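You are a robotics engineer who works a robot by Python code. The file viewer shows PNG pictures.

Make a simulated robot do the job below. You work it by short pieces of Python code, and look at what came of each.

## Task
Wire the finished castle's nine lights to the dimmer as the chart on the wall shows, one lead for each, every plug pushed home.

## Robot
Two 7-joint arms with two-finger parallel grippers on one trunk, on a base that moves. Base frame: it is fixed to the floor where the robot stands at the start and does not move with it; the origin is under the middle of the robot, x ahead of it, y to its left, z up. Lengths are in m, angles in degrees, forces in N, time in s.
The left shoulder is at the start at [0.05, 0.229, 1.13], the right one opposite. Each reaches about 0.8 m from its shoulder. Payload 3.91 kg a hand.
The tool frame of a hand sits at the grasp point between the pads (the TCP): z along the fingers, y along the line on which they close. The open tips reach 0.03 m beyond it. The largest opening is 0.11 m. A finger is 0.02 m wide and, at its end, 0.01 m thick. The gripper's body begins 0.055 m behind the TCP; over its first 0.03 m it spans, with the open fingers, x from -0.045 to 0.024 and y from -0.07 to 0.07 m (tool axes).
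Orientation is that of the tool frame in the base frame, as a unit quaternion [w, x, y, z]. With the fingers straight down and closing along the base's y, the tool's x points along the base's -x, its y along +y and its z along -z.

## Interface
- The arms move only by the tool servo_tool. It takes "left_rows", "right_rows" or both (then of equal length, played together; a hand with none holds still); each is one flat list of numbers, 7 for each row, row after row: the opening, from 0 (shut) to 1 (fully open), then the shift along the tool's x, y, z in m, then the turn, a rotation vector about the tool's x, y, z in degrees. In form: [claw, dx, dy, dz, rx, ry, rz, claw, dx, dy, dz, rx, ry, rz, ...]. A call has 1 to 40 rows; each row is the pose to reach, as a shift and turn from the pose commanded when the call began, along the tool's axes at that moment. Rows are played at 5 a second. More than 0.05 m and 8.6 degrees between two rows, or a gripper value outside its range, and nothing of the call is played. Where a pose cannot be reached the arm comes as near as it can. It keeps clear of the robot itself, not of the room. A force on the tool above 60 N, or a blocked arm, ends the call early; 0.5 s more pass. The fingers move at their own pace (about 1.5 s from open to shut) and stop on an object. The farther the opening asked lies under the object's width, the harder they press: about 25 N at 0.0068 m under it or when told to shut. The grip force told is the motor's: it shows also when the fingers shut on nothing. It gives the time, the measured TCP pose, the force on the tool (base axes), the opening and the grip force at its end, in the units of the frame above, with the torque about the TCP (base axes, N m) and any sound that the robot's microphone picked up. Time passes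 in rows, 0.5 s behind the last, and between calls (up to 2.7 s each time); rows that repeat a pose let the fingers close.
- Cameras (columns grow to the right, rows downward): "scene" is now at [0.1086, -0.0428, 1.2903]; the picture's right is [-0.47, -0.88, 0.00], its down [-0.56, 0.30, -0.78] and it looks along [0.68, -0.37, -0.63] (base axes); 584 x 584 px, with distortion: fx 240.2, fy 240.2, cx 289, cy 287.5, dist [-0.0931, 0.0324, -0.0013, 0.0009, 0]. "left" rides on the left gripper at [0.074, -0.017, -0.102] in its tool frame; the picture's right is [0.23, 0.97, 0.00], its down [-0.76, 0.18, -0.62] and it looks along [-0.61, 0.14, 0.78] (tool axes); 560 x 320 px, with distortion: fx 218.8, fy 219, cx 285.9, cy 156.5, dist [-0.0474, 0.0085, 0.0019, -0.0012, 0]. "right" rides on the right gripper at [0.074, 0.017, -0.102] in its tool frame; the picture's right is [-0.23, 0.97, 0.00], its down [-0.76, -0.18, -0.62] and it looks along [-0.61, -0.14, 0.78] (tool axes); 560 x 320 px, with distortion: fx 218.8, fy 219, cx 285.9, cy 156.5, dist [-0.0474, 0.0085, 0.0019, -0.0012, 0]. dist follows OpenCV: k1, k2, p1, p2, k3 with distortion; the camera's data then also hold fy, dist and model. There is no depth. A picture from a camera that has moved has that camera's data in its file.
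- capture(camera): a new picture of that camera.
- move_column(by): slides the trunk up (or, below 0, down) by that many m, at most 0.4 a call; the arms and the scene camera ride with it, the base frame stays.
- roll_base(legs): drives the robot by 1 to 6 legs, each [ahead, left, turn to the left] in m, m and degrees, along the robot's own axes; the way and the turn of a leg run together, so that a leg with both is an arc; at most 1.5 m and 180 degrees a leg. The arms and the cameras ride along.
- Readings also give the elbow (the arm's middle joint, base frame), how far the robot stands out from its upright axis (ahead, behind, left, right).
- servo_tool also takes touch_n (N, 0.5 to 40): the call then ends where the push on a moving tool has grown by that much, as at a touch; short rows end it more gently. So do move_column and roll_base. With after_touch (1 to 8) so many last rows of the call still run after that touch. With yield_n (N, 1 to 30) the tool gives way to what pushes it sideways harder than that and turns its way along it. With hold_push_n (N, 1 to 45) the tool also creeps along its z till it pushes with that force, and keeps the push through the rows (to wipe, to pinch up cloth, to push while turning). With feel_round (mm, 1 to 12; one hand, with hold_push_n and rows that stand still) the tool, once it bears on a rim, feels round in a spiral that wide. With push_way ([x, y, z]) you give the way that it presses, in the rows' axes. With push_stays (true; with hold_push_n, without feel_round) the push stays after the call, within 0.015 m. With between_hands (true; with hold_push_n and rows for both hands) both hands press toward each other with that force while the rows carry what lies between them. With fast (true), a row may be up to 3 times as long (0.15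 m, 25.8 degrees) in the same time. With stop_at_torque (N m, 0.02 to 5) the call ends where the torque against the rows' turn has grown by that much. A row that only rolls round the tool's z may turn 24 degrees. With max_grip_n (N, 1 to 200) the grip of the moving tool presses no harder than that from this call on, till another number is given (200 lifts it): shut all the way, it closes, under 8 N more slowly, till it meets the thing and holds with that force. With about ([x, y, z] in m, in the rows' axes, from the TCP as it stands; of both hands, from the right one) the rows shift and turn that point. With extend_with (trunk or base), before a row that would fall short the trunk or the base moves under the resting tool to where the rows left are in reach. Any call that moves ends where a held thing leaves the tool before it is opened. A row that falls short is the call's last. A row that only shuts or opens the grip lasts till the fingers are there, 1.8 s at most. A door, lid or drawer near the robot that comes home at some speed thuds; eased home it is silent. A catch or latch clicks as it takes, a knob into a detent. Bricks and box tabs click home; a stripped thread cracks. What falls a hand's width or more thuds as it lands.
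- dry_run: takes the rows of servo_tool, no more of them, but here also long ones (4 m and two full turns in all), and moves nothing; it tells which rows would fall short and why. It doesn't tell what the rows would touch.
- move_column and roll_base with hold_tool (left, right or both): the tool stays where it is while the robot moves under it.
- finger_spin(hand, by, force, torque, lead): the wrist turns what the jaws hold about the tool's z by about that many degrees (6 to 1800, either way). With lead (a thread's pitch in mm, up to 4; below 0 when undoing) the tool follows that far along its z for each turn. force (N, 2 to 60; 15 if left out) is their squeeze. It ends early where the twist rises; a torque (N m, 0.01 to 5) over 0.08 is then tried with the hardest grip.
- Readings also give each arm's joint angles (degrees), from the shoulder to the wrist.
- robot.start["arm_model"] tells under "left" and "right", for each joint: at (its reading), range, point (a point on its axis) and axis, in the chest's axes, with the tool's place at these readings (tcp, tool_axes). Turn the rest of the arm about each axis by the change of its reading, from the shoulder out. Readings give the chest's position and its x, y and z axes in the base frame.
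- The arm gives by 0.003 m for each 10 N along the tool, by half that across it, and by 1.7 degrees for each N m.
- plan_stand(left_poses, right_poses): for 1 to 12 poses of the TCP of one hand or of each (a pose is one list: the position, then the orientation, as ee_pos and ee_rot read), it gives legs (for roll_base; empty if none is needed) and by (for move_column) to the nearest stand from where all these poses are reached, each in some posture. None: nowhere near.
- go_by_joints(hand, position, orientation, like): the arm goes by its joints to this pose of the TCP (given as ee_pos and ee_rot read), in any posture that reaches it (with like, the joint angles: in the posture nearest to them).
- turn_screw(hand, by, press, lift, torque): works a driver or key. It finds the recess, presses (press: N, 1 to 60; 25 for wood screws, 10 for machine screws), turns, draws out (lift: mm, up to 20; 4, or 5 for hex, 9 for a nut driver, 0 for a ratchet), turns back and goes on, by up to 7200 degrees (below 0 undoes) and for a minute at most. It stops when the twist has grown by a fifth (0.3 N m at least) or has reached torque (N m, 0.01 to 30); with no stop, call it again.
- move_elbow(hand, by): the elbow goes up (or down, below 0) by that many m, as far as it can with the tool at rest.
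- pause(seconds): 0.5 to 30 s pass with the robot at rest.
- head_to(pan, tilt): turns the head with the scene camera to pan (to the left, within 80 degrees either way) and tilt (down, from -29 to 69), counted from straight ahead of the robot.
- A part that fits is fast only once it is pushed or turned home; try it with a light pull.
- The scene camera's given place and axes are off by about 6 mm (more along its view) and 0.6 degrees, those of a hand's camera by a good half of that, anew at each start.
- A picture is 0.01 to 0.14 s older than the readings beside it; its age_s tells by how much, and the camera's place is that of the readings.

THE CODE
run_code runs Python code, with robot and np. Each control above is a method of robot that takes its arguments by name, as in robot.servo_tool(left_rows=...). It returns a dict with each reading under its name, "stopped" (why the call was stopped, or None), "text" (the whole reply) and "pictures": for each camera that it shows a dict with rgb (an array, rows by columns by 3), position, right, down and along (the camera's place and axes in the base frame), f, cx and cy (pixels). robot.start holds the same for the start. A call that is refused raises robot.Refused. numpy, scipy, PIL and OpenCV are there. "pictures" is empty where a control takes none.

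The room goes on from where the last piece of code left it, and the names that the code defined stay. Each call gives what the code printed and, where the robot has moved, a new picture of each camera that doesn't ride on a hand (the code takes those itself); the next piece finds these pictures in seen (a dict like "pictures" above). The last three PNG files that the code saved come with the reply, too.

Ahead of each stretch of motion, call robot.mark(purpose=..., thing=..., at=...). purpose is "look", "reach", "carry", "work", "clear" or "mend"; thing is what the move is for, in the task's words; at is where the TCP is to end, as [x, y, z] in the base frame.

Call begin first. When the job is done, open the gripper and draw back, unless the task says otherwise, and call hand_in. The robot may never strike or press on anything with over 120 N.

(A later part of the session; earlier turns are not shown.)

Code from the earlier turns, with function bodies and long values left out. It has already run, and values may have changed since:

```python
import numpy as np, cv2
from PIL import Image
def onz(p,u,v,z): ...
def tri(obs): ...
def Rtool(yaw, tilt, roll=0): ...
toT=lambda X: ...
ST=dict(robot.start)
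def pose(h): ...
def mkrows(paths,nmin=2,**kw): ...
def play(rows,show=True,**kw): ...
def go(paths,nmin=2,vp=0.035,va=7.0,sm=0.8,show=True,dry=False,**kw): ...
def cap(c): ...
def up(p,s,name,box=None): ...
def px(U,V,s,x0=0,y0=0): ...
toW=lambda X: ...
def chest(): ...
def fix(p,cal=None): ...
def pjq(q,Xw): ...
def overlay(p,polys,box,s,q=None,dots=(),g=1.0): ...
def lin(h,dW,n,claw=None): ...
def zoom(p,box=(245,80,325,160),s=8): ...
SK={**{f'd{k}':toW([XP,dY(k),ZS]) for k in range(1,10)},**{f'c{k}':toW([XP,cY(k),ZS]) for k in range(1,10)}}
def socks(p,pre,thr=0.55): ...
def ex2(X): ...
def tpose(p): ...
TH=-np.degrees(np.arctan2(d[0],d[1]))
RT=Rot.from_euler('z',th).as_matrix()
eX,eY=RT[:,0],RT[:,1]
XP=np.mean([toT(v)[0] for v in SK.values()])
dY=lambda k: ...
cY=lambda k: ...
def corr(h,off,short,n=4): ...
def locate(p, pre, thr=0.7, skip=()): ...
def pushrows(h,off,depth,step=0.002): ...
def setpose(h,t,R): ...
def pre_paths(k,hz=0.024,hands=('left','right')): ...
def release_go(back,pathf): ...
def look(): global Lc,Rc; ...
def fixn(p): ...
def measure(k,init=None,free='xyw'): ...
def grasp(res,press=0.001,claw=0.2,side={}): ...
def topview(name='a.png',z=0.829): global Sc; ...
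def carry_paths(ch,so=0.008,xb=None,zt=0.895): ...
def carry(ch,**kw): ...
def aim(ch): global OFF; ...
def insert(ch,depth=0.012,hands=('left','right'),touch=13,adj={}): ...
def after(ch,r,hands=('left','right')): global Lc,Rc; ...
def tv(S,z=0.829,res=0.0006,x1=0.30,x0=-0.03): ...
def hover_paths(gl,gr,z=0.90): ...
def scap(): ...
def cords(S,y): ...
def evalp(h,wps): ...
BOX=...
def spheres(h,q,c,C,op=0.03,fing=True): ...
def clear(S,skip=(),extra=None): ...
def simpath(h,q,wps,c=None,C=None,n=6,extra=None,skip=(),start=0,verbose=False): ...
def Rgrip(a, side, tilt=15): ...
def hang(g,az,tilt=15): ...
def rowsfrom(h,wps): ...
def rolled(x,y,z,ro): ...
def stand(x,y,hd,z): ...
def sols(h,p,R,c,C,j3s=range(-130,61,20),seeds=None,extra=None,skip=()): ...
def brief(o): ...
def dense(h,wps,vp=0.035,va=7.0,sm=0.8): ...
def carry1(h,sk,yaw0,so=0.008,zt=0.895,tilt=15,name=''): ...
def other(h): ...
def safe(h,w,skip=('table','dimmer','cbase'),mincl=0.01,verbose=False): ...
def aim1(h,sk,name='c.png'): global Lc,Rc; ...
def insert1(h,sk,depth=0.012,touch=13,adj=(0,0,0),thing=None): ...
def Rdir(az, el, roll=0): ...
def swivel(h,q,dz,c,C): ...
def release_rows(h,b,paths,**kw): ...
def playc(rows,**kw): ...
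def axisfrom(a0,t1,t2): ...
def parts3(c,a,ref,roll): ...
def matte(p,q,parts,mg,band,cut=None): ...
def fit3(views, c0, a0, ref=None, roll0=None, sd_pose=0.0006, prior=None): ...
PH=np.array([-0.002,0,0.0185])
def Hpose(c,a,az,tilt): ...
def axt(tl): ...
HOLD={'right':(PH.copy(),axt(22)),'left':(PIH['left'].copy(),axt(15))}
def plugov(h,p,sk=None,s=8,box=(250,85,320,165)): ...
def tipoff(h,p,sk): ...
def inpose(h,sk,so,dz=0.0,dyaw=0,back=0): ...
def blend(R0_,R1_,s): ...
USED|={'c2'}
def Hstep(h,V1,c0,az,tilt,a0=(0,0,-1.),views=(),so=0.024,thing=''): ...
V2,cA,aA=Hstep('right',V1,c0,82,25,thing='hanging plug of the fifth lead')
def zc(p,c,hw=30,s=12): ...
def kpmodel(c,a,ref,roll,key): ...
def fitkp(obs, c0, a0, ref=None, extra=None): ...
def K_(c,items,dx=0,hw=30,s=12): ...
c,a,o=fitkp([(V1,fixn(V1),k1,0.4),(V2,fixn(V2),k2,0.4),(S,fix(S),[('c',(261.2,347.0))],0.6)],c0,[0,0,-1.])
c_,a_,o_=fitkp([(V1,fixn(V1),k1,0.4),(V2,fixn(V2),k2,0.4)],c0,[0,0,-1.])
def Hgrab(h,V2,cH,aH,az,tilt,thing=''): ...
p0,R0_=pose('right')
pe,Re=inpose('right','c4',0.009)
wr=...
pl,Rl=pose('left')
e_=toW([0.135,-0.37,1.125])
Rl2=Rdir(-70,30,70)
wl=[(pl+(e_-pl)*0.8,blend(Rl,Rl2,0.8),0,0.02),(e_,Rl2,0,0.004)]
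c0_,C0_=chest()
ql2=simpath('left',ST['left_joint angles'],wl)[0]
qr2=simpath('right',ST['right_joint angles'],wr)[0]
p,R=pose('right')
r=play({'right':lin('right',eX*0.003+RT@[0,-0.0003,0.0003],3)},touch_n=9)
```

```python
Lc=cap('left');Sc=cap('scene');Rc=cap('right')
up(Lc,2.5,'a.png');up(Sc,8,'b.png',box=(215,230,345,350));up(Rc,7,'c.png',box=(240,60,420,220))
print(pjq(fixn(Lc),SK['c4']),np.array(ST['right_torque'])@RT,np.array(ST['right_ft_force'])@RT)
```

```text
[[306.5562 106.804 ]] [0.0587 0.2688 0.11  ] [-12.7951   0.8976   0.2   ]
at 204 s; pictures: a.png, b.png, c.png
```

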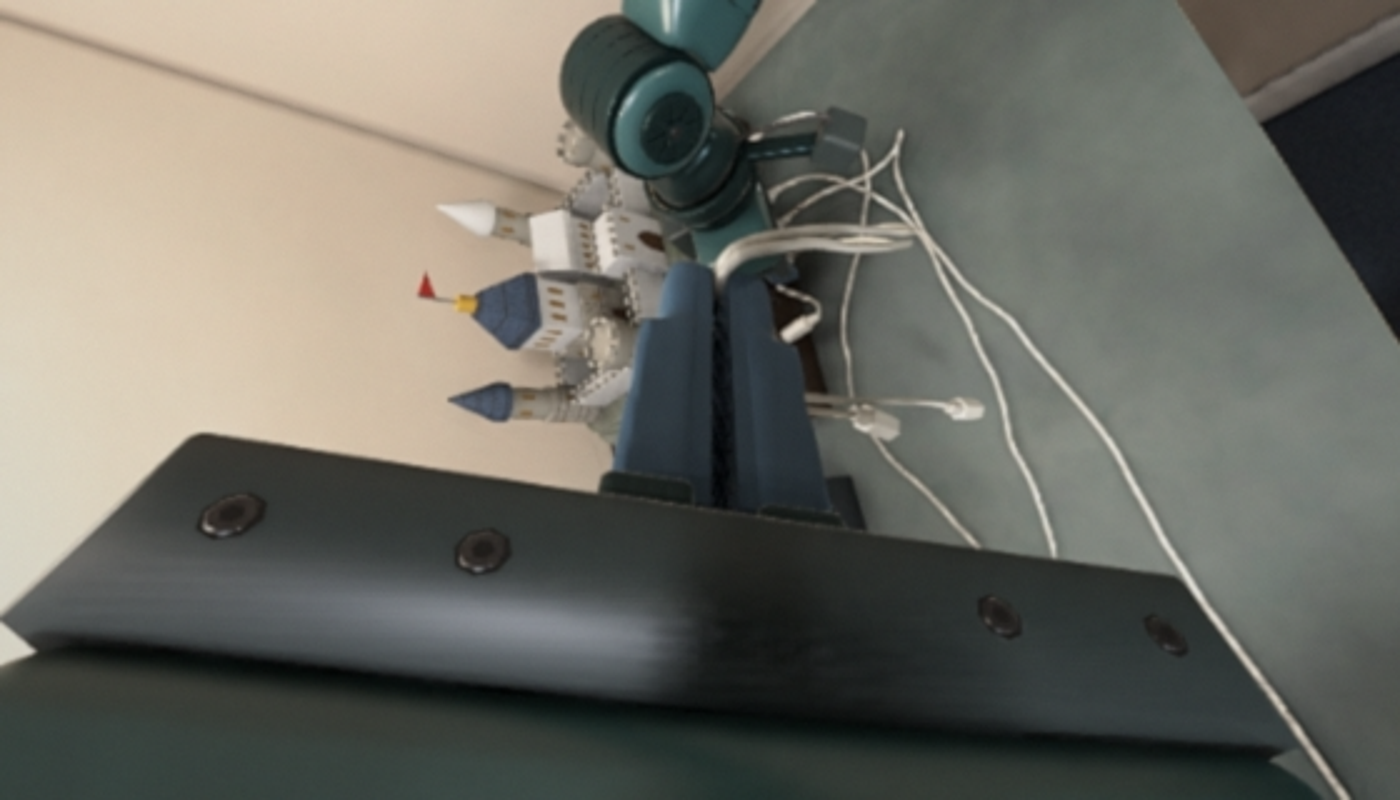

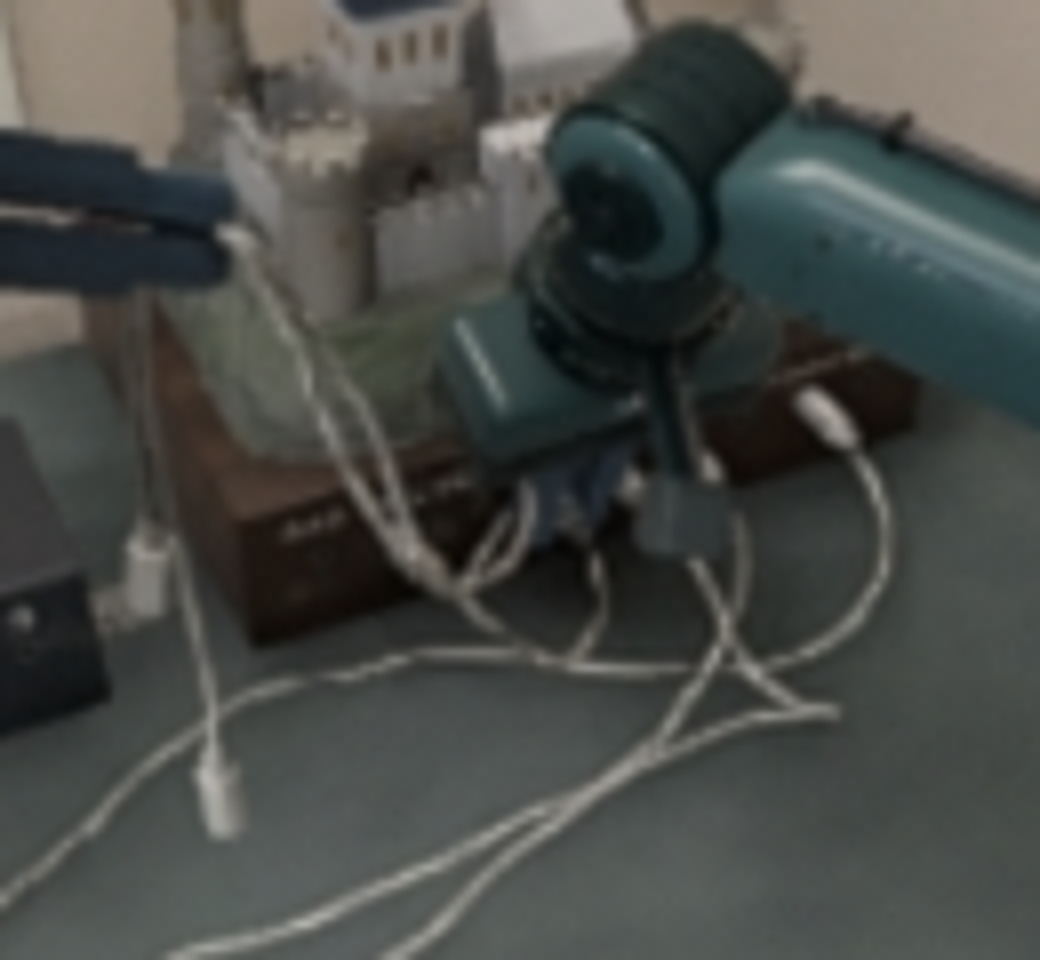

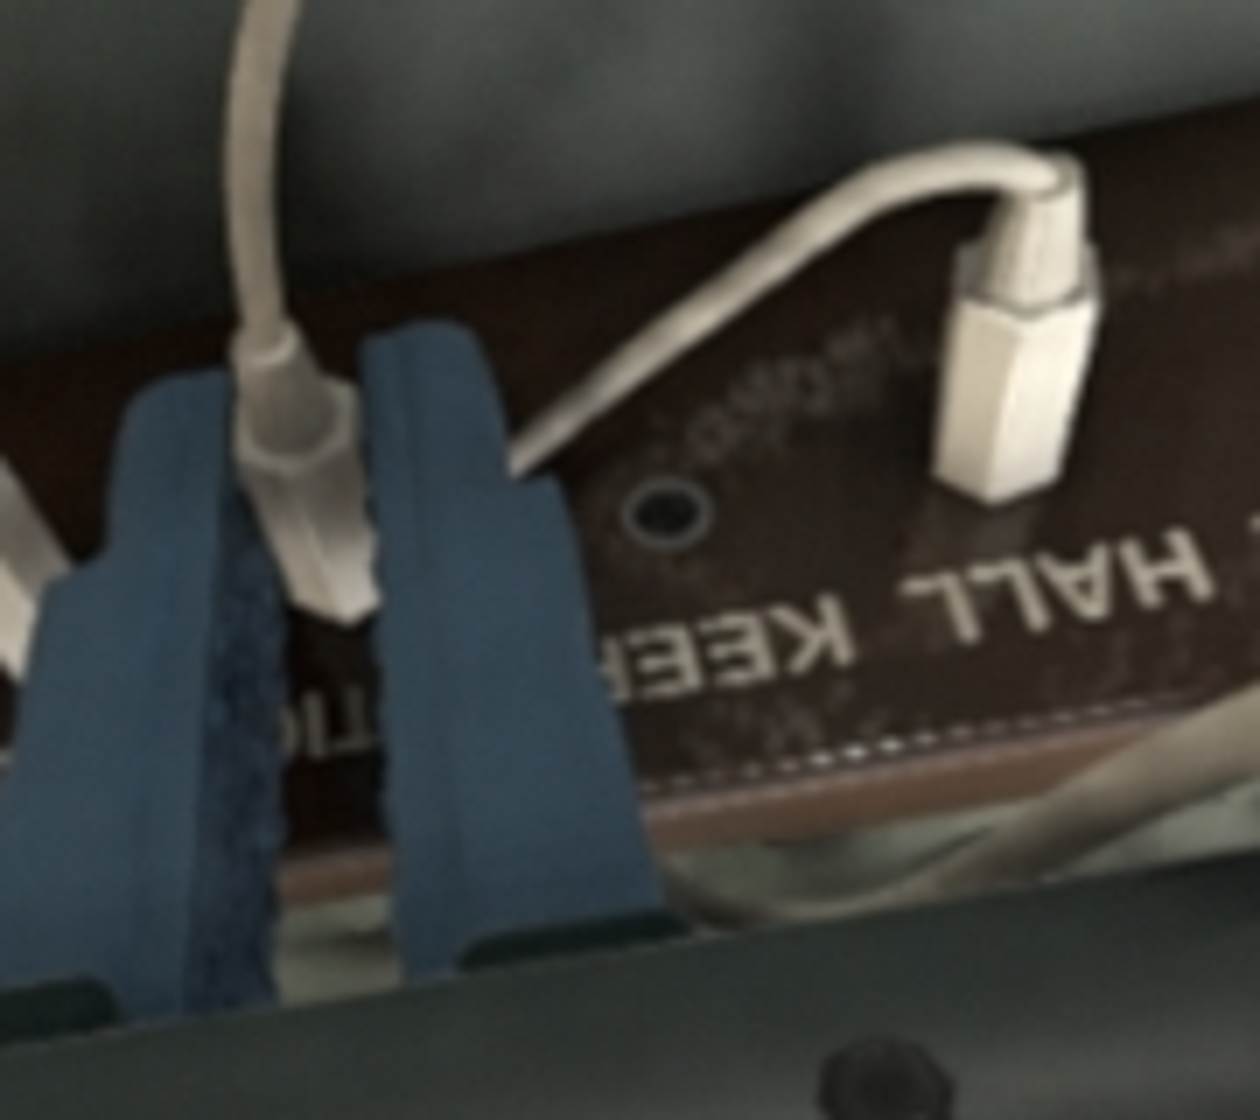

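```python
print(locate(Rc,'c',skip=USED|{'c4'}))
q=fixn(Rc);t,R=tpose(Rc)
ims=[]
for ro in (0,np.pi/6):
    ims.append(overlay(Rc,parts3(SK['c4']-eX*0.01175,eX,eY,ro)[:2],(255,95,315,165),10,q=q,g=0.7))
Image.fromarray(np.hstack(ims)).save('a.png')
ims=[]
for k,ro in (('c2',np.pi/6),('c6',0)):
    u=pjq(q,SK[k]-eX*0.015)[0].astype(int)
    ims.append(overlay(Rc,parts3(SK[k]-eX*0.01175,eX,eY,ro)[:2],(u[0]-35,u[1]-35,u[0]+35,u[1]+35),10,q=q,g=0.7))
Image.fromarray(np.hstack(ims)).save('b.png')
for P in ([-0.01,0,0.0252],[-0.01,0,0.0]):
    print(toT(t+R@P),XP)
```

```text
(['c1', 'c3', 'c7', 'c9'], array([-0.6,  0.7, -0. ]), np.float64(0.04741843510549871))
[ 0.2988 -0.5556  0.8595] 0.30120855744569597
[ 0.2896 -0.5556  0.8829] 0.30120855744569597
at 204 s; pictures: a.png, b.png
```

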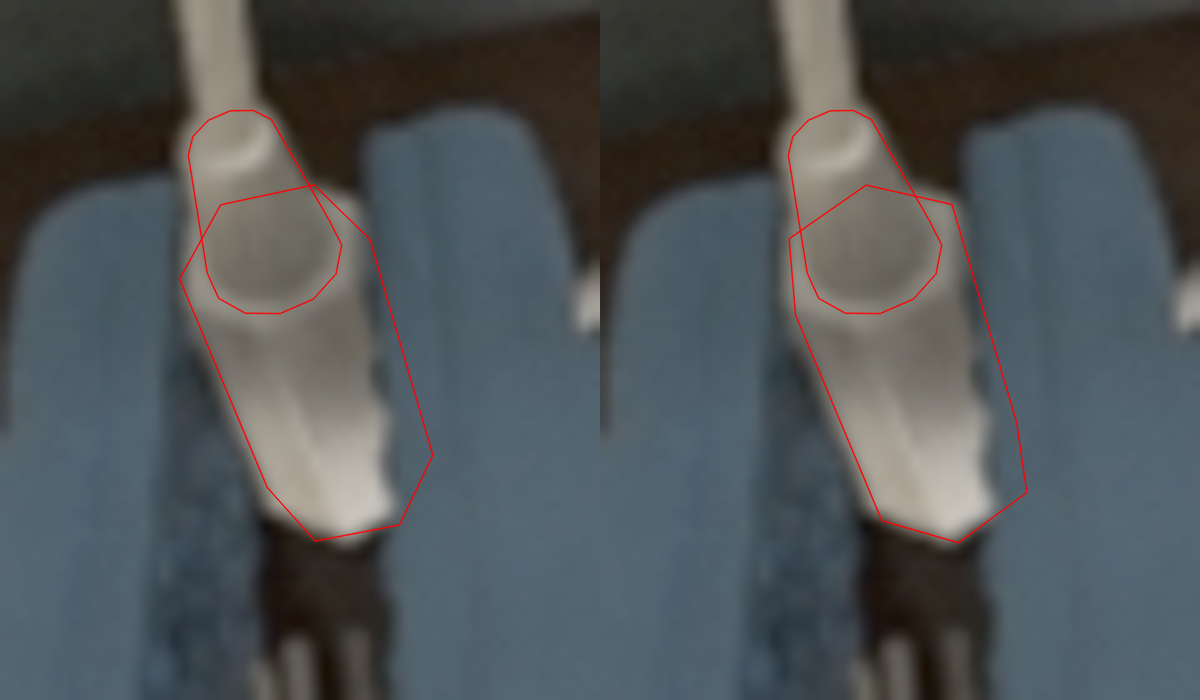

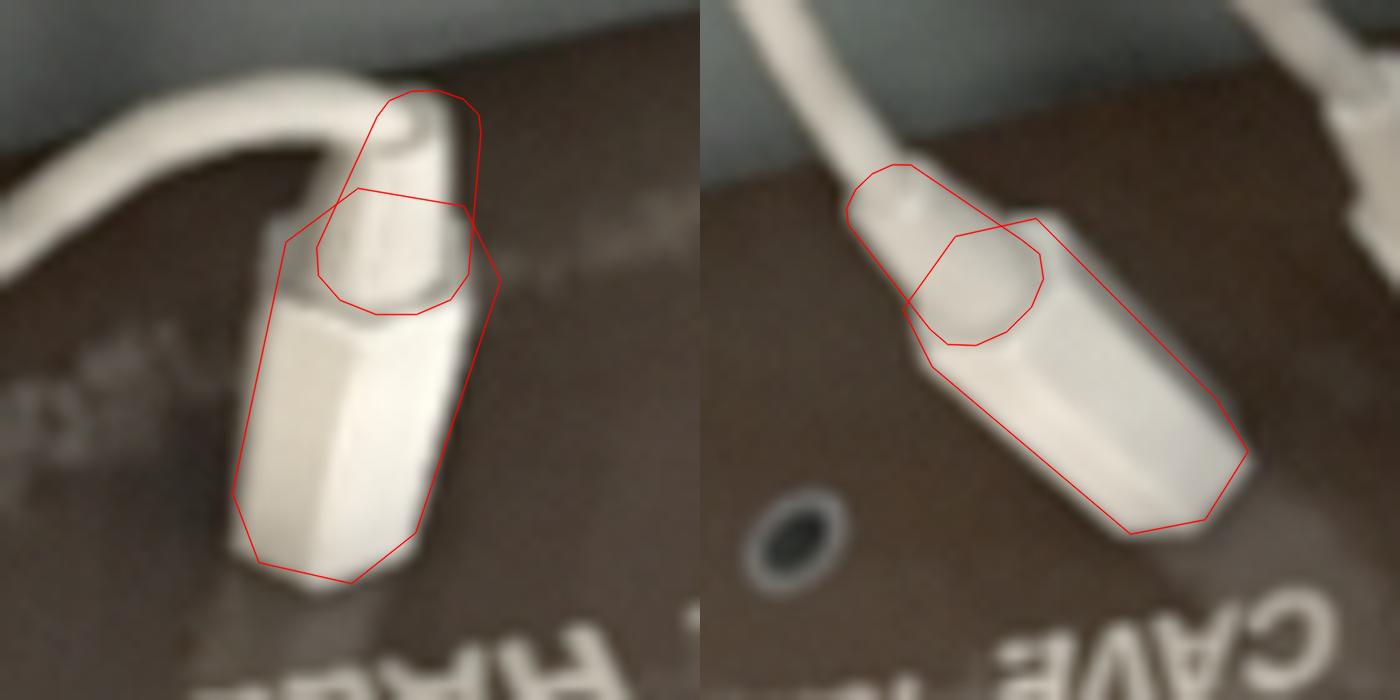

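```python
p,R=pose('right')
f=lambda d,c:[c,*((-eX*d)@R),0,0,0]
robot.mark(purpose='mend',thing='plug of lead 4, gripped further back',at=list(p-eX*0.005))
r=play({'right':np.array([f(0.0052,0),f(0.0052,0.15),f(0.0102,0.15),f(0.0102,0.15),f(0.0102,0),f(0.0102,0)])})
print(r.get('heard'))
Rc=cap('right');print(locate(Rc,'c',skip=USED|{'c4'}));q=fixn(Rc);t,R=tpose(Rc)
Image.fromarray(overlay(Rc,parts3(SK['c4']-eX*0.01175,eX,eY,np.pi/6)[:2],(255,95,315,175),10,q=q,g=0.7)).save('b.png');up(Rc,2.5,'a.png')
print(toT(t+R@[-0.01,0,0.0252]),np.array(ST['right_ft_force'])@RT)
```

```text
t 206.2 stopped: None
  extra {'left_mean force': [-0.23, -0.23, -0.18], 'right_mean force': [-0.42, 0.45, 0.09], "right joints allow a turn about the tool's z of": [200.0, -210.0]}
  left [0.5806, -0.3381, 1.1268] F [0.8, 0.6, -0.8] op 0.0022 24.9 q [ 80.  20. -71. 105.  71. -48. 125.] elb [0.5137, 0.1066, 1.1366]
  right [0.6986, -0.5405, 0.8814] F [-0.9, 0.2, -0.5] op 0.0105 24.6 q [ 52.  42. -51.  79.  51. -75.  28.] elb [0.3409, -0.6189, 1.0423]
None
(['c1', 'c3', 'c7', 'c9'], array([-0.1,  0.3,  0.4]), np.float64(0.05465261442645897))
[ 0.2944 -0.5559  0.8614] [-0.9173  0.0925 -0.5   ]
at 207 s; pictures: scene, b.png, a.png
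```

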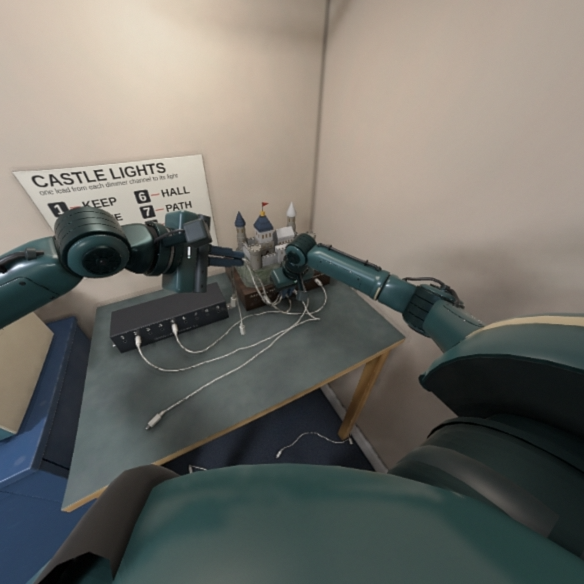

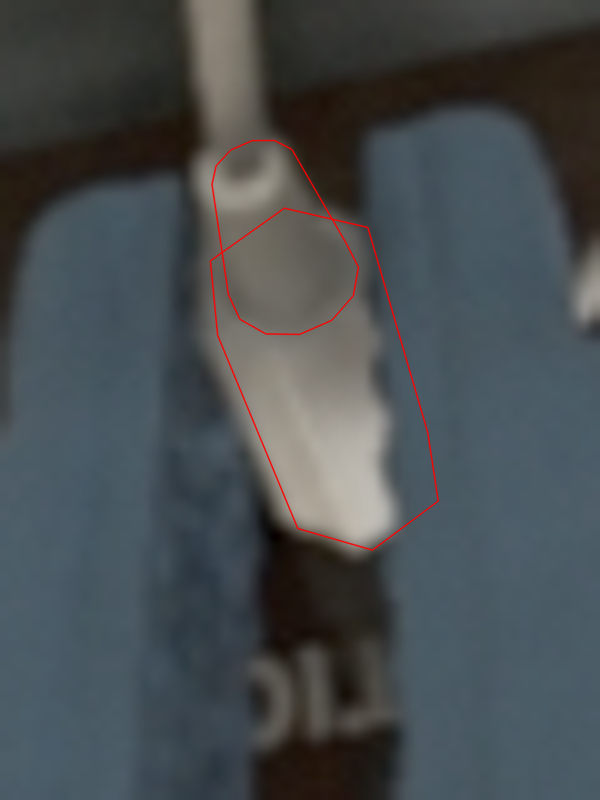

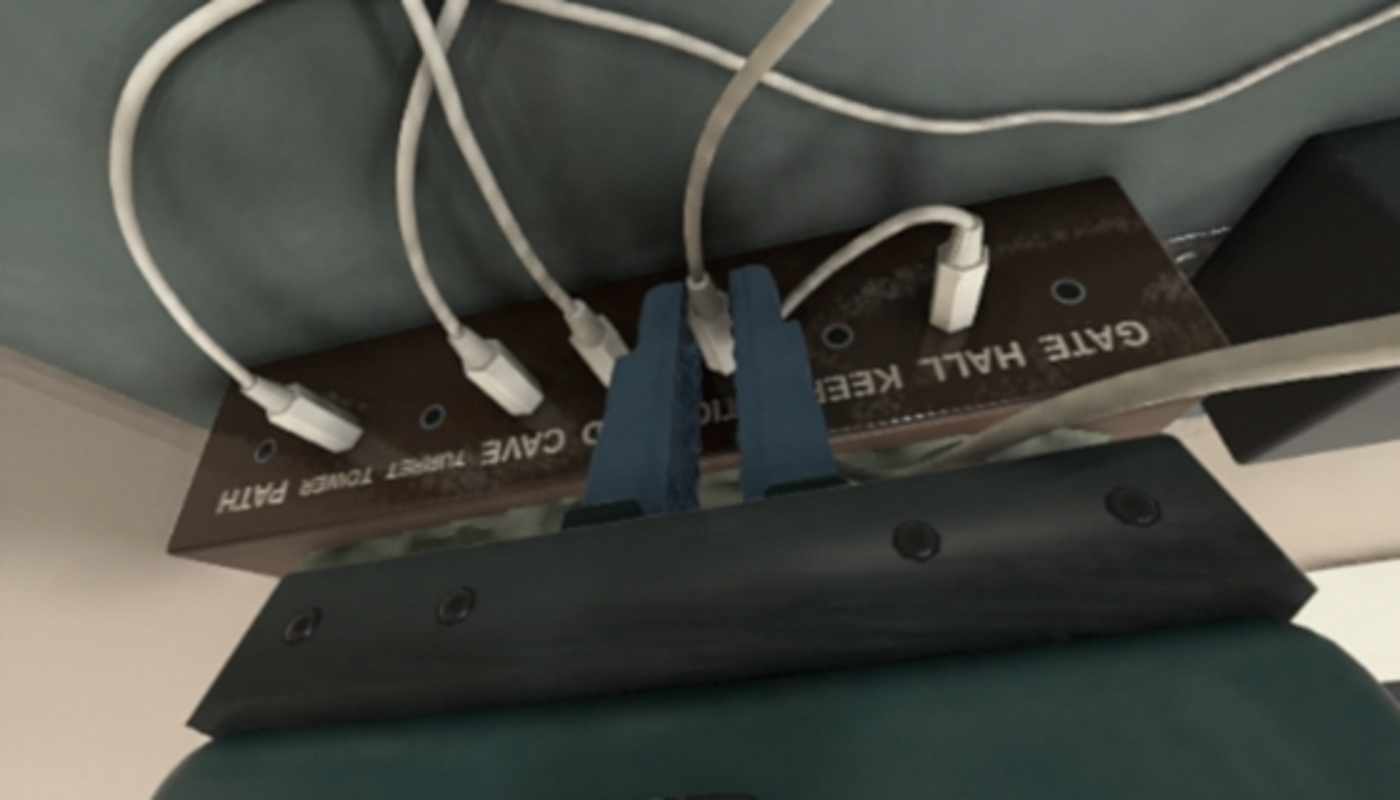

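```python
p,R=pose('right')
robot.mark(purpose='work',thing='plug of lead 4 into the ATTIC socket',at=list(p+eX*0.002))
r=play({'right':lin('right',eX*0.007+RT@[0,0.0003,0],6)},touch_n=14)
print(r.get('heard'),r['text'][-500:])
Rc=cap('right');print(locate(Rc,'c',skip=USED|{'c4'}));q=fixn(Rc);t,R=tpose(Rc)
Image.fromarray(overlay(Rc,parts3(SK['c4']-eX*0.01175,eX,eY,np.pi/6)[:2],(255,95,315,175),10,q=q,g=0.7)).save('b.png')
print(toT(t+R@[-0.01,0,0.0252]),np.array(ST['right_ft_force'])@RT,np.array(ST['right_torque'])@RT)
```

```text
t 208.4 stopped: None
  extra {"right joints allow a turn about the tool's z of": [200.0, -210.0], 'heard': 'snap'}
  left [0.5793, -0.3391, 1.1272] F [0.2, -0.1, 0.0] op 0.0022 24.6 q [ 80.  20. -71. 105.  71. -48. 125.] elb [0.5117, 0.1077, 1.1351]
  right [0.7, -0.5407, 0.8817] F [-14.6, 3.7, 2.7] op 0.0105 25.0 q [ 52.  41. -51.  77.  51. -75.  27.] elb [0.3432, -0.6137, 1.0433]
snap right_finger_force: 25.0
right_joint angles: [52.2, 40.9, -51.0, 77.2, 51.1, -75.0, 26.8]
right_elbow: [0.3432, -0.6137, 1.0433]
right joints allow a turn about the tool's z of: [200.0, -210.0]
trunk travel left (down, up): [-0.404, 0.099]
robot x, y, heading: [0.1358, -0.1721, -6.0]
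stands out: [0.619, 0.295, 0.381, 0.492]
chest position: [0.1378, -0.1719, 1.1821]
chest axes: [[0.9944, -0.1061, 0.0017], [0.1061, 0.9944, -0.0003], [-0.0016, 0.0004, 1.0]]
head pan, tilt: [-28.4, 39.1]
heard: snap
(['c1', 'c3', 'c7', 'c9'], array([ 0.1,  0.4, -0.2]), np.float64(0.04887592151081322))
[ 0.296  -0.5558  0.8614] [-14.9344   1.9528   2.7   ] [0.0272 0.1946 0.02  ]
at 209 s; pictures: scene, b.png
```

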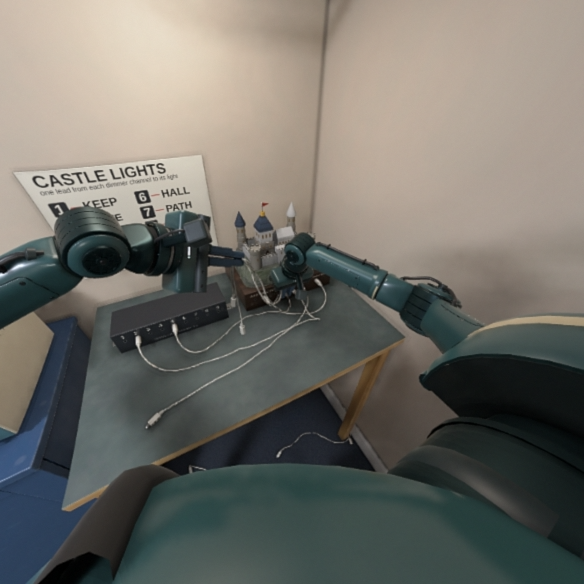

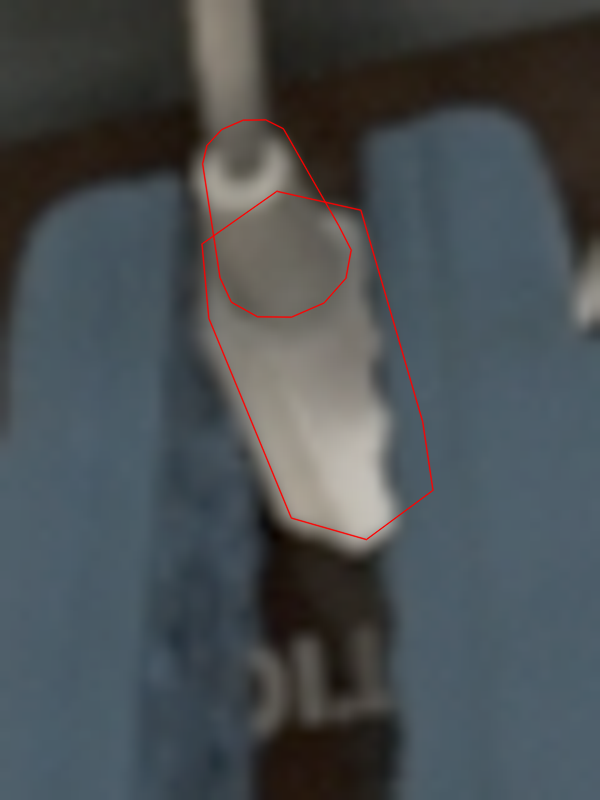

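```python
USED|={'c4'}
p,R=pose('right');pT=toT(p);print(pT)
Rp=Rtool(TH+10,20)
w=[(p-eX*0.005+[0,0,0.024],R,0.2,0.015),(toW([pT[0]-0.02,pT[1]-0.035,pT[2]+0.07]),R,0.22),(toW([0.17,-0.665,1.0]),Rp,0.22)]
safe('right',w,verbose=True)
```

```text
[ 0.2763 -0.5557  0.8817]
    [ 53.  43. -50.  81.  52. -78.  28.] elbow [-0.071 -0.681  1.051] wrist [ 0.201 -0.557  1.082] (36.54704611584398, 6) (0.0346695723737082, 'castle:14')
    [ 55.  49. -47.  86.  57. -83.  26.] elbow [-0.086 -0.706  1.071] wrist [ 0.186 -0.592  1.128] (32.14126936060937, 6) (0.0346695723737082, 'castle:14')
    [ 48.  71. -39. 100.  75. -83.  12.] elbow [-0.173 -0.771  1.117] wrist [ 0.106 -0.676  1.179] (31.252975017672895, 6) (-0.02413409641447621, 'wall:2')
right [ 48.  71. -39. 100.  75. -83.  12.] ((31.252975017672895, 6), (-0.02413409641447621, 'wall:2'))
Traceback (most recent call last):
  File "code83", line 5, in <module>
    safe('right',w,verbose=True)
    ~~~~^^^^^^^^^^^^^^^^^^^^^^^^
  File "code54", line 15, in safe
    res=simpath(h,ST[h+'_joint angles'],w,extra=other(h),skip=skip,verbose=verbose);print(h,res[0].round(),res[1:]);assert res[1][0]>0.5 and res[2][0]>mincl
                                                                                                                           ^^^^^^^^^^^^^^^^^^^^^^^^^^^^^^^^^
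AssertionError
at 209 s; pictures: none, as the robot has not moved
```

```python
for P in ([0.22,-0.64,0.96],[0.22,-0.62,0.97],[0.2,-0.62,0.95],[0.24,-0.66,0.95],[0.23,-0.62,0.99]):
  for yaw,tl in ((0,22),(20,22),(-20,22),(0,35)):
    w=[(p-eX*0.005+[0,0,0.024],R),(toW([pT[0]-0.02,pT[1]-0.03,pT[2]+0.06]),R),(toW(P),Rtool(TH+yaw,tl))]
    res=simpath('right',ST['right_joint angles'],w,extra=other('right'),skip=('table','dimmer','cbase'));print(P,yaw,tl,res[0].round(),res[1:])
topview('a.png')
Lc=cap('left')
print(toT(tri([(fixn(Lc),*px(965,408,2.5)),(fix(Sc),px(220,798,8,215,230)[0]+1,px(220,798,8,215,230)[1])])[0]),toT(tri([(fixn(Lc),*px(877,422,2.5)),(fix(Sc),px(148,578,8,215,230)[0]+1,px(148,578,8,215,230)[1])])[0]))
```

```text
[0.22, -0.64, 0.96] 0 22 [ 50.  59. -44.  92.  62. -81.  24.] ((33.1390583558093, 6), (0.0049306569021948105, 'wall:2'))
[0.22, -0.64, 0.96] 20 22 [ 51.  60. -43.  89.  71. -78.  -1.] ((33.1390583558093, 6), (0.0016756204909280231, 'wall:2'))
[0.22, -0.64, 0.96] -20 22 [ 51.  56. -44.  93.  54. -87.  46.] ((27.9244105628253, 6), (0.0143118182086472, 'wall:2'))
[0.22, -0.64, 0.96] 0 35 [ 42.  65. -41. 101.  56. -65.  30.] ((33.1390583558093, 6), (-0.012228705229218748, 'wall:2'))
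[0.22, -0.62, 0.97] 0 22 [ 52.  58. -44.  94.  61. -83.  27.] ((31.529214942815003, 6), (0.010020764349042935, 'wall:2'))
[0.22, -0.62, 0.97] 20 22 [ 52.  59. -44.  91.  70. -80.   3.] ((33.1390583558093, 6), (0.005718571224638105, 'wall:2'))
[0.22, -0.62, 0.97] -20 22 [ 53.  55. -45.  95.  53. -90.  48.] ((25.0407754562886, 6), (0.02045903256926225, 'wall:2'))
[0.22, -0.62, 0.97] 0 35 [ 44.  64. -42. 103.  55. -69.  33.] ((33.1390583558093, 6), (-0.007580353404758308, 'wall:2'))
[0.2, -0.62, 0.95] 0 22 [ 47.  61. -44.  99.  61. -80.  29.] ((33.1390583558093, 6), (0.00012101547101935062, 'wall:2'))
[0.2, -0.62, 0.95] 20 22 [ 47.  62. -44.  95.  71. -77.   5.] ((33.1390583558093, 6), (-0.004225509665715152, 'wall:2'))
[0.2, -0.62, 0.95] -20 22 [ 48.  58. -44. 100.  53. -87.  51.] ((27.590891580961795, 6), (0.010421471443475563, 'wall:2'))
[0.2, -0.62, 0.95] 0 35 [ 39.  67. -42. 107.  53. -65.  36.] ((33.1390583558093, 6), (-0.015806263683438224, 'wall:2'))
[0.24, -0.66, 0.95] 0 22 [ 52.  57. -44.  84.  62. -79.  18.] ((33.1390583558093, 6), (0.012068826804132418, 'wall:2'))
[0.24, -0.66, 0.95] 20 22 [ 52.  58. -44.  80.  71. -77.  -6.] ((33.1390583558093, 6), (0.010020700056903323, 'wall:2'))
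[0.24, -0.66, 0.95] -20 22 [ 52.  55. -45.  86.  54. -84.  41.] ((30.810932986440207, 6), (0.02046842032842873, 'wall:2'))
[0.24, -0.66, 0.95] 0 35 [ 43.  63. -42.  94.  57. -63.  24.] ((33.1390583558093, 6), (-0.006027301483745126, 'wall:2'))
[0.23, -0.62, 0.99] 0 22 [ 55.  56. -44.  92.  62. -86.  25.] ((28.778369340535292, 6), (0.01535917056992038, 'wall:2'))
[0.23, -0.62, 0.99] 20 22 [ 55.  57. -43.  89.  70. -83.   2.] ((31.68457476886276, 6), (0.011162045088963415, 'wall:2'))
[0.23, -0.62, 0.99] -20 22 [ 56.  53. -45.  93.  54. -92.  47.] ((22.650209414299667, 6), (0.025897281411781117, 'wall:2'))
[0.23, -0.62, 0.99] 0 35 [ 47.  62. -42. 101.  56. -72.  31.] ((33.1390583558093, 6), (-0.003235624498256248, 'wall:2'))
[ 0.1699 -0.3823  0.9011] [ 0.1752 -0.374   0.9907]
at 213 s; pictures: a.png
```

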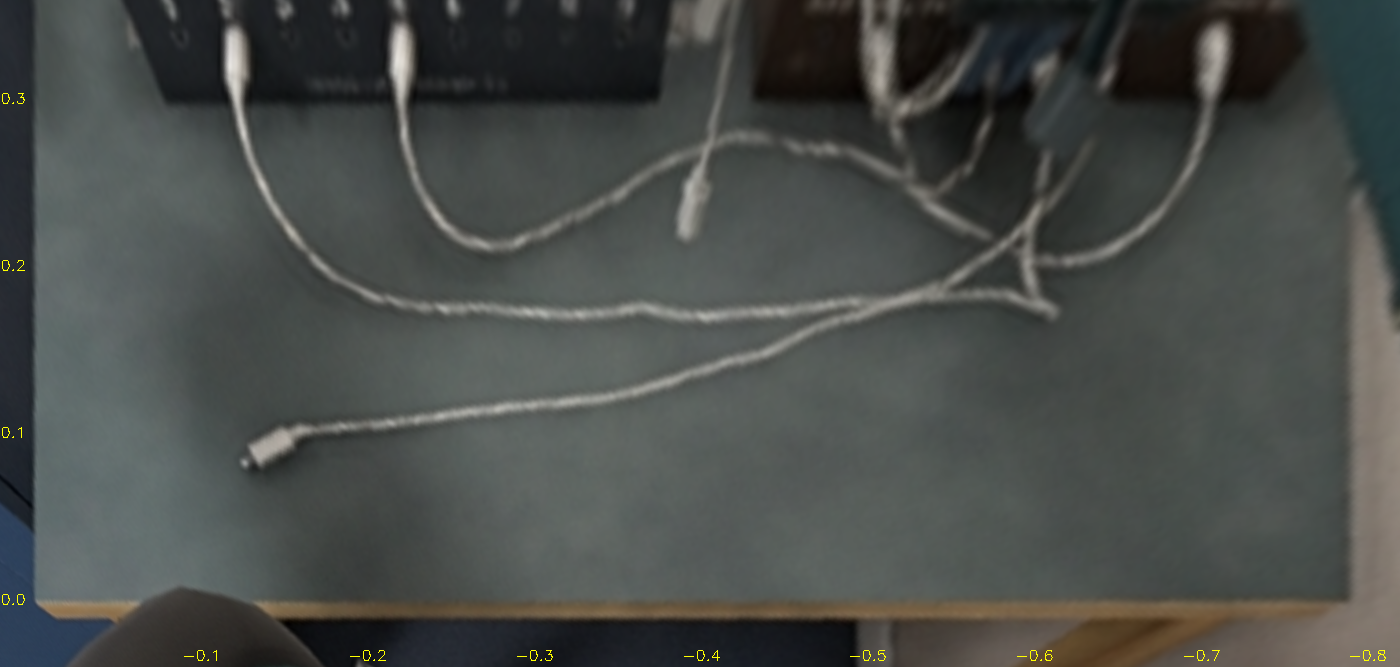

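```python
c,C=chest()
wr=[(p-eX*0.005+[0,0,0.024],R,0.2,0.015),(toW([pT[0]-0.02,pT[1]-0.03,pT[2]+0.06]),R,0.22),(toW([0.235,-0.63,0.995]),Rtool(TH-15,22),0.22)]
qr,mm,cl=simpath('right',ST['right_joint angles'],wr,extra=other('right'),skip=('table','dimmer','cbase'));print(qr.round(),mm,cl)
SR=spheres('right',qr,c,C)
PP=np.array([[0.11,-0.40,1.09],[0.108,-0.405,1.07],[0.08,-0.445,1.03],[0.045,-0.485,0.985],[0.06,-0.545,0.92],[0.095,-0.60,0.865]])
for az,el,ro in ((-90,55,0),(-75,45,0),(-70,50,0),(-60,45,0),(-70,40,20),(-70,45,30)):
    Rl=Rdir(az,el,ro)
    res=simpath('left',ST['left_joint angles'],[(toW(P),Rl) for P in PP],extra=SR);print(az,el,ro,res[0].round(),res[1:])
```

```text
[ 57.  54. -44.  91.  56. -90.  40.] (24.541820144199434, 6) (0.022308175859300186, 'wall:2')
-90 55 0 [ 65. -49. -77.   1.  86. -49. 128.] ((-50.0, 1), (-0.004337731841568722, 'other arm'))
-75 45 0 [ 58. -30. -85.  40.  62. -38. 172.] ((-28.415392193289676, 7), (0.009419558910253877, 'other arm'))
-70 50 0 [ 60. -33. -86.  37.  58. -43. 181.] ((-34.83211484497585, 7), (0.0038651538194030936, 'other arm'))
-60 45 0 [ 56. -31. -86.  44.  38. -41. 204.] ((-46.82921797890282, 7), (0.013953644314403154, 'other arm'))
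-70 40 20 [ 57. -27. -88.  46.  51. -32. 168.] ((-17.31332610154965, 7), (0.012967639691088394, 'table:17'))
-70 45 30 [ 60. -30. -90.  42.  57. -36. 156.] ((-8.444908467966997, 7), (0.009917715355930567, 'table:17'))
at 213 s; pictures: none, as the robot has not moved
```

```python
for PP in (np.array([[0.09,-0.32,1.09],[0.088,-0.325,1.07],[0.065,-0.365,1.03],[0.04,-0.405,0.985],[0.055,-0.465,0.92],[0.085,-0.52,0.87]]),
           np.array([[0.09,-0.35,1.09],[0.088,-0.355,1.07],[0.065,-0.395,1.03],[0.04,-0.435,0.985],[0.055,-0.495,0.92],[0.085,-0.55,0.87]])):
  for az,el,ro in ((-70,30,70),(-70,40,50),(-75,45,40),(-80,45,30),(-85,40,20),(-90,35,10),(-80,35,30)):
    Rl=Rdir(az,el,ro)
    res=simpath('left',ST['left_joint angles'],[(toW(P),Rl) for P in PP],extra=SR);print(PP[-1],az,el,ro,res[0].round(),res[1:])
```

```text
[ 0.085 -0.52   0.87 ] -70 30 70 [ 53.  -5. -88.  76.  32. -28. 134.] ((17.524468167113618, 2), (0.008098044333833886, 'table:17'))
[ 0.085 -0.52   0.87 ] -70 40 50 [ 58.  -9. -90.  74.  43. -38. 151.] ((10.841495101569308, 7), (0.010806533219848046, 'table:17'))
[ 0.085 -0.52   0.87 ] -75 45 40 [ 61. -10. -90.  70.  55. -41. 149.] ((8.834306327002281, 7), (0.01268811705938978, 'table:17'))
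[ 0.085 -0.52   0.87 ] -80 45 30 [ 61. -10. -89.  68.  62. -41. 148.] ((7.383205028905536, 7), (0.014909539642197777, 'table:17'))
[ 0.085 -0.52   0.87 ] -85 40 20 [ 58.  -9. -86.  67.  70. -37. 144.] ((7.624891081958509, 7), (0.017953620738045305, 'table:17'))
[ 0.085 -0.52   0.87 ] -90 35 10 [ 55.  -8. -82.  65.  81. -36. 137.] ((9.72006025825786, 7), (0.021696264524440522, 'table:17'))
[ 0.085 -0.52   0.87 ] -80 35 30 [ 56.  -7. -87.  71.  60. -31. 145.] ((10.0169556477191, 7), (0.01581574603510828, 'table:17'))
[ 0.085 -0.55   0.87 ] -70 30 70 [ 54. -11. -90.  68.  33. -26. 135.] ((11.597383049026204, 2), (0.008099365716215733, 'table:17'))
[ 0.085 -0.55   0.87 ] -70 40 50 [ 59. -15. -91.  66.  44. -36. 150.] ((8.354557632417668, 2), (0.010807788143700769, 'table:17'))
[ 0.085 -0.55   0.87 ] -75 45 40 [ 62. -17. -91.  62.  57. -40. 147.] ((6.46376609183271, 2), (0.012689195641535377, 'table:17'))
[ 0.085 -0.55   0.87 ] -80 45 30 [ 61. -17. -89.  60.  64. -40. 146.] ((6.299369891758374, 7), (0.01491052603064159, 'table:17'))
[ 0.085 -0.55   0.87 ] -85 40 20 [ 58. -15. -86.  59.  72. -36. 141.] ((6.285252429134147, 7), (0.017954773512246513, 'table:17'))
[ 0.085 -0.55   0.87 ] -90 35 10 [ 55. -15. -82.  57.  82. -35. 134.] ((8.140785464173291, 7), (0.021697330577722728, 'table:17'))
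[ 0.085 -0.55   0.87 ] -80 35 30 [ 57. -13. -88.  63.  62. -29. 143.] ((8.397758427236482, 7), (0.015818608362703556, 'table:17'))
at 213 s; pictures: none, as the robot has not moved
```

```python
p,R=pose('right');setpose('right',p+eX*0.0055,R)
Rl=Rdir(-82,38,30);PP=np.array([[0.09,-0.35,1.095],[0.088,-0.355,1.07],[0.065,-0.395,1.03],[0.04,-0.435,0.985],[0.055,-0.495,0.92],[0.085,-0.55,0.87]])
pl,Rl0=pose('left')
wl=[(toW(PP[0]),Rl,0,0.008)]
print(simpath('left',ST['left_joint angles'],wl+[(toW(P),Rl) for P in PP],extra=SR))
rows=release_rows('right',0.0055,{'right':wr,'left':wl},va=5.0)
print(len(rows['left']))
robot.mark(purpose='clear',thing='plug of lead 4 in the ATTIC socket',at=list(wr[-1][0]))
playc(rows)
Lc=cap('left');Rc=cap('right');up(Lc,2.5,'a.png');up(Rc,2.5,'b.png');topview('c.png')
```

```text
(array([ 58.1085, -13.9436, -87.472 ,  61.6679,  66.9032, -32.8676, 138.6626]), (9.056414604082523, 2), (0.015485954604180684, 'table:17'))
11
t 216.2 stopped: None
  extra {"left joints allow a turn about the tool's z of": [320.0, -20.0], "right joints allow a turn about the tool's z of": [210.0, -220.0]}
  left [0.541, -0.3143, 1.0942] F [-0.1, -0.1, -1.1] op 0.0021 25.2 q [ 76.  22. -69. 108.  83. -56. 148.] elb [0.5111, 0.1181, 1.1217]
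  right [0.65, -0.6085, 0.9937] F [-0.2, 0.0, 0.1] op 0.0237 0.0 q [ 56.  54. -44.  92.  56. -89.  40.] elb [0.303, -0.6638, 1.091]
at 218 s; pictures: scene, a.png, b.png, c.png
```

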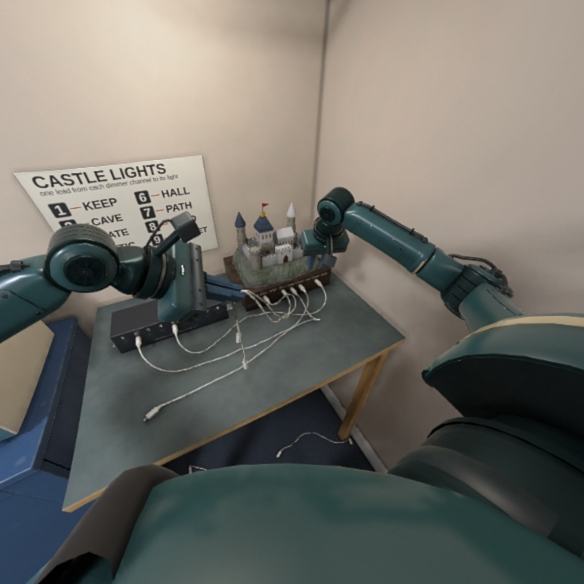

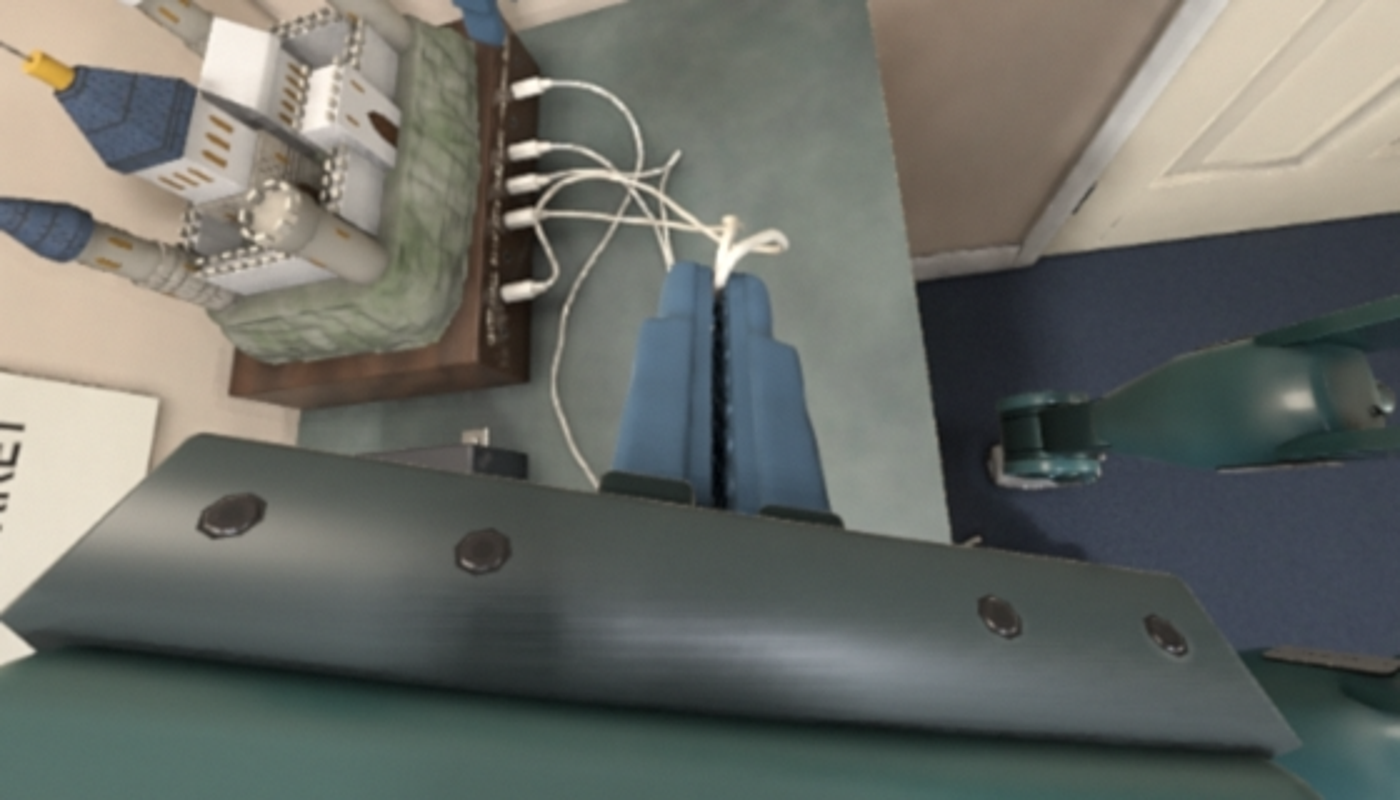

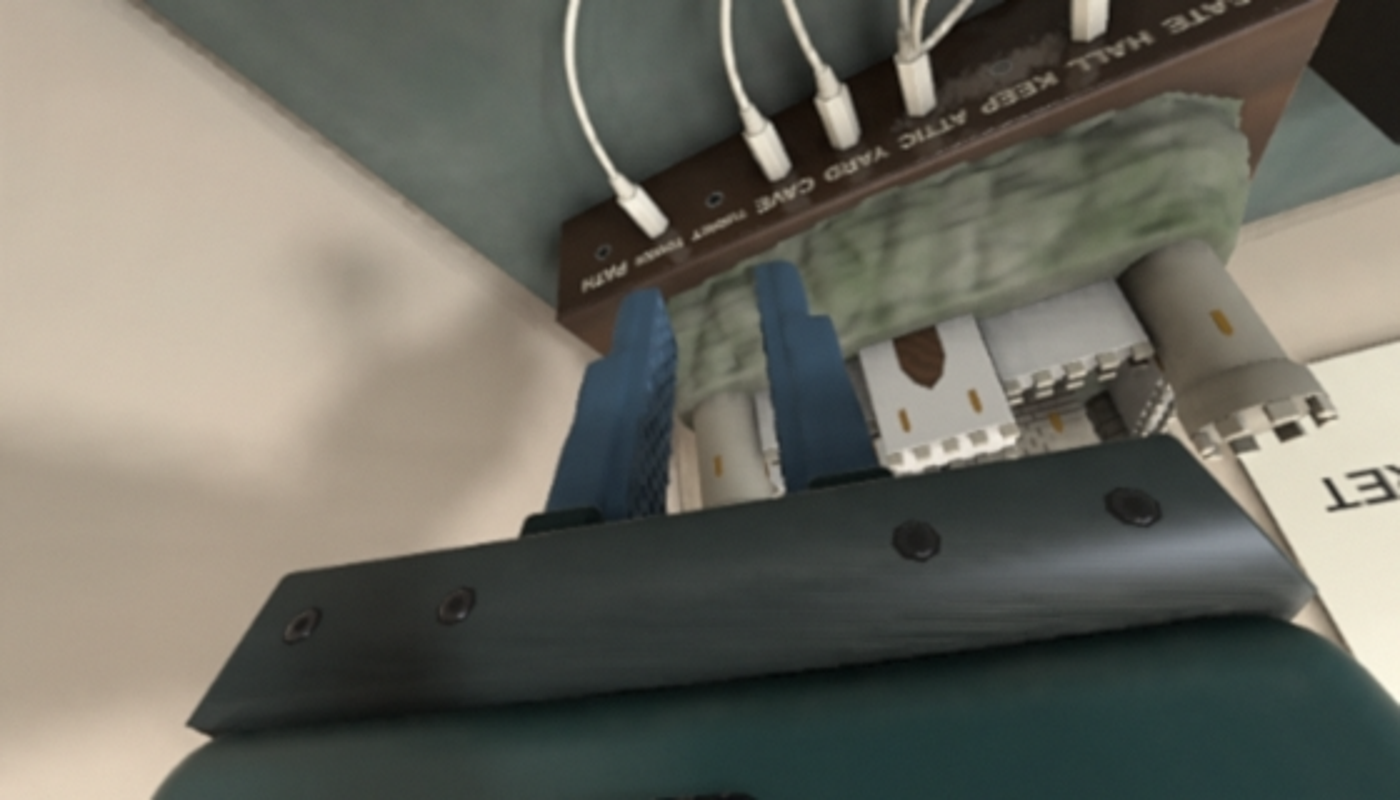

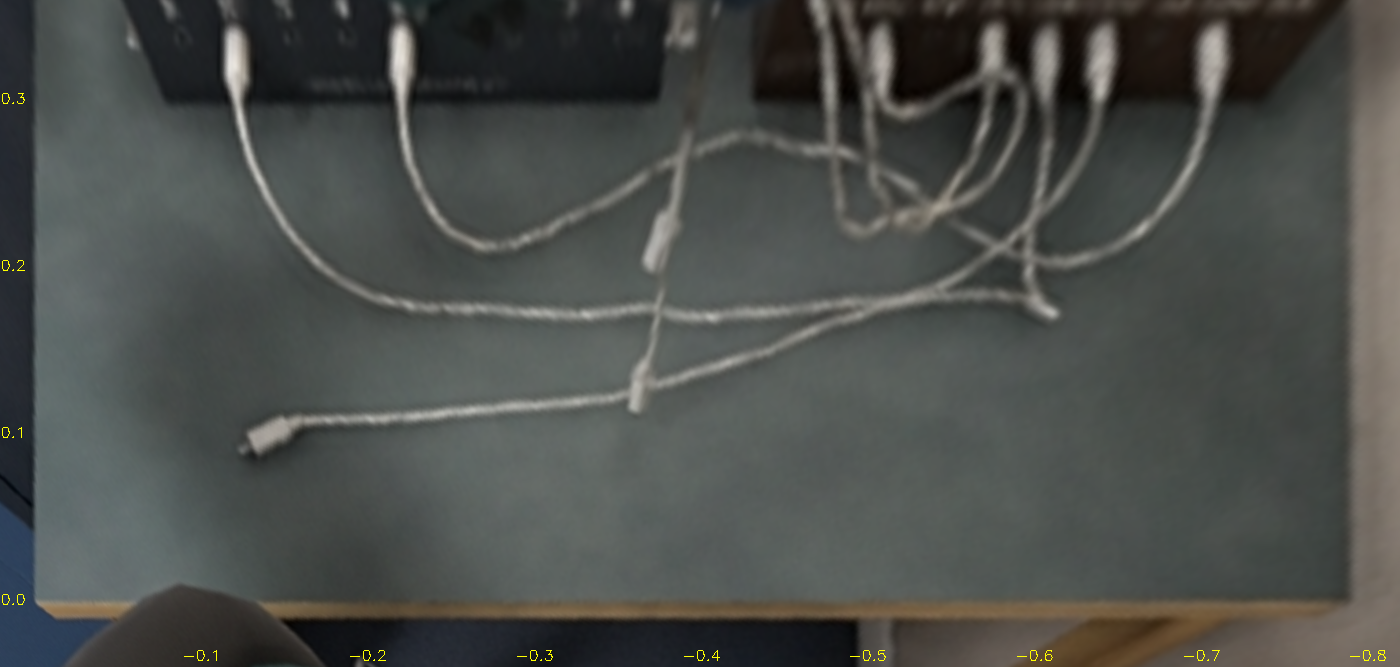

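```python
ims=[]
for i in range(6):
    S=cap('scene');ims.append(np.array(Image.fromarray(S['rgb']).crop((130,280,290,440)).resize((480,480),Image.BICUBIC)));print(ST['clock'])
Image.fromarray(np.vstack([np.hstack(ims[:3]),np.hstack(ims[3:])])).save('a.png')
for z in (0.85,0.865,0.88): print(toT(onz(fix(S),245,366,z)),toT(onz(fix(S),239,338,z+0.09)))
```

```text
216.2
216.2
216.2
216.2
216.2
216.2
[ 0.106  -0.3596  0.85  ] [ 0.1181 -0.3606  0.94  ]
[ 0.0962 -0.3577  0.865 ] [ 0.1057 -0.3583  0.955 ]
[ 0.0863 -0.3558  0.88  ] [ 0.0932 -0.356   0.97  ]
at 223 s; pictures: a.png
```

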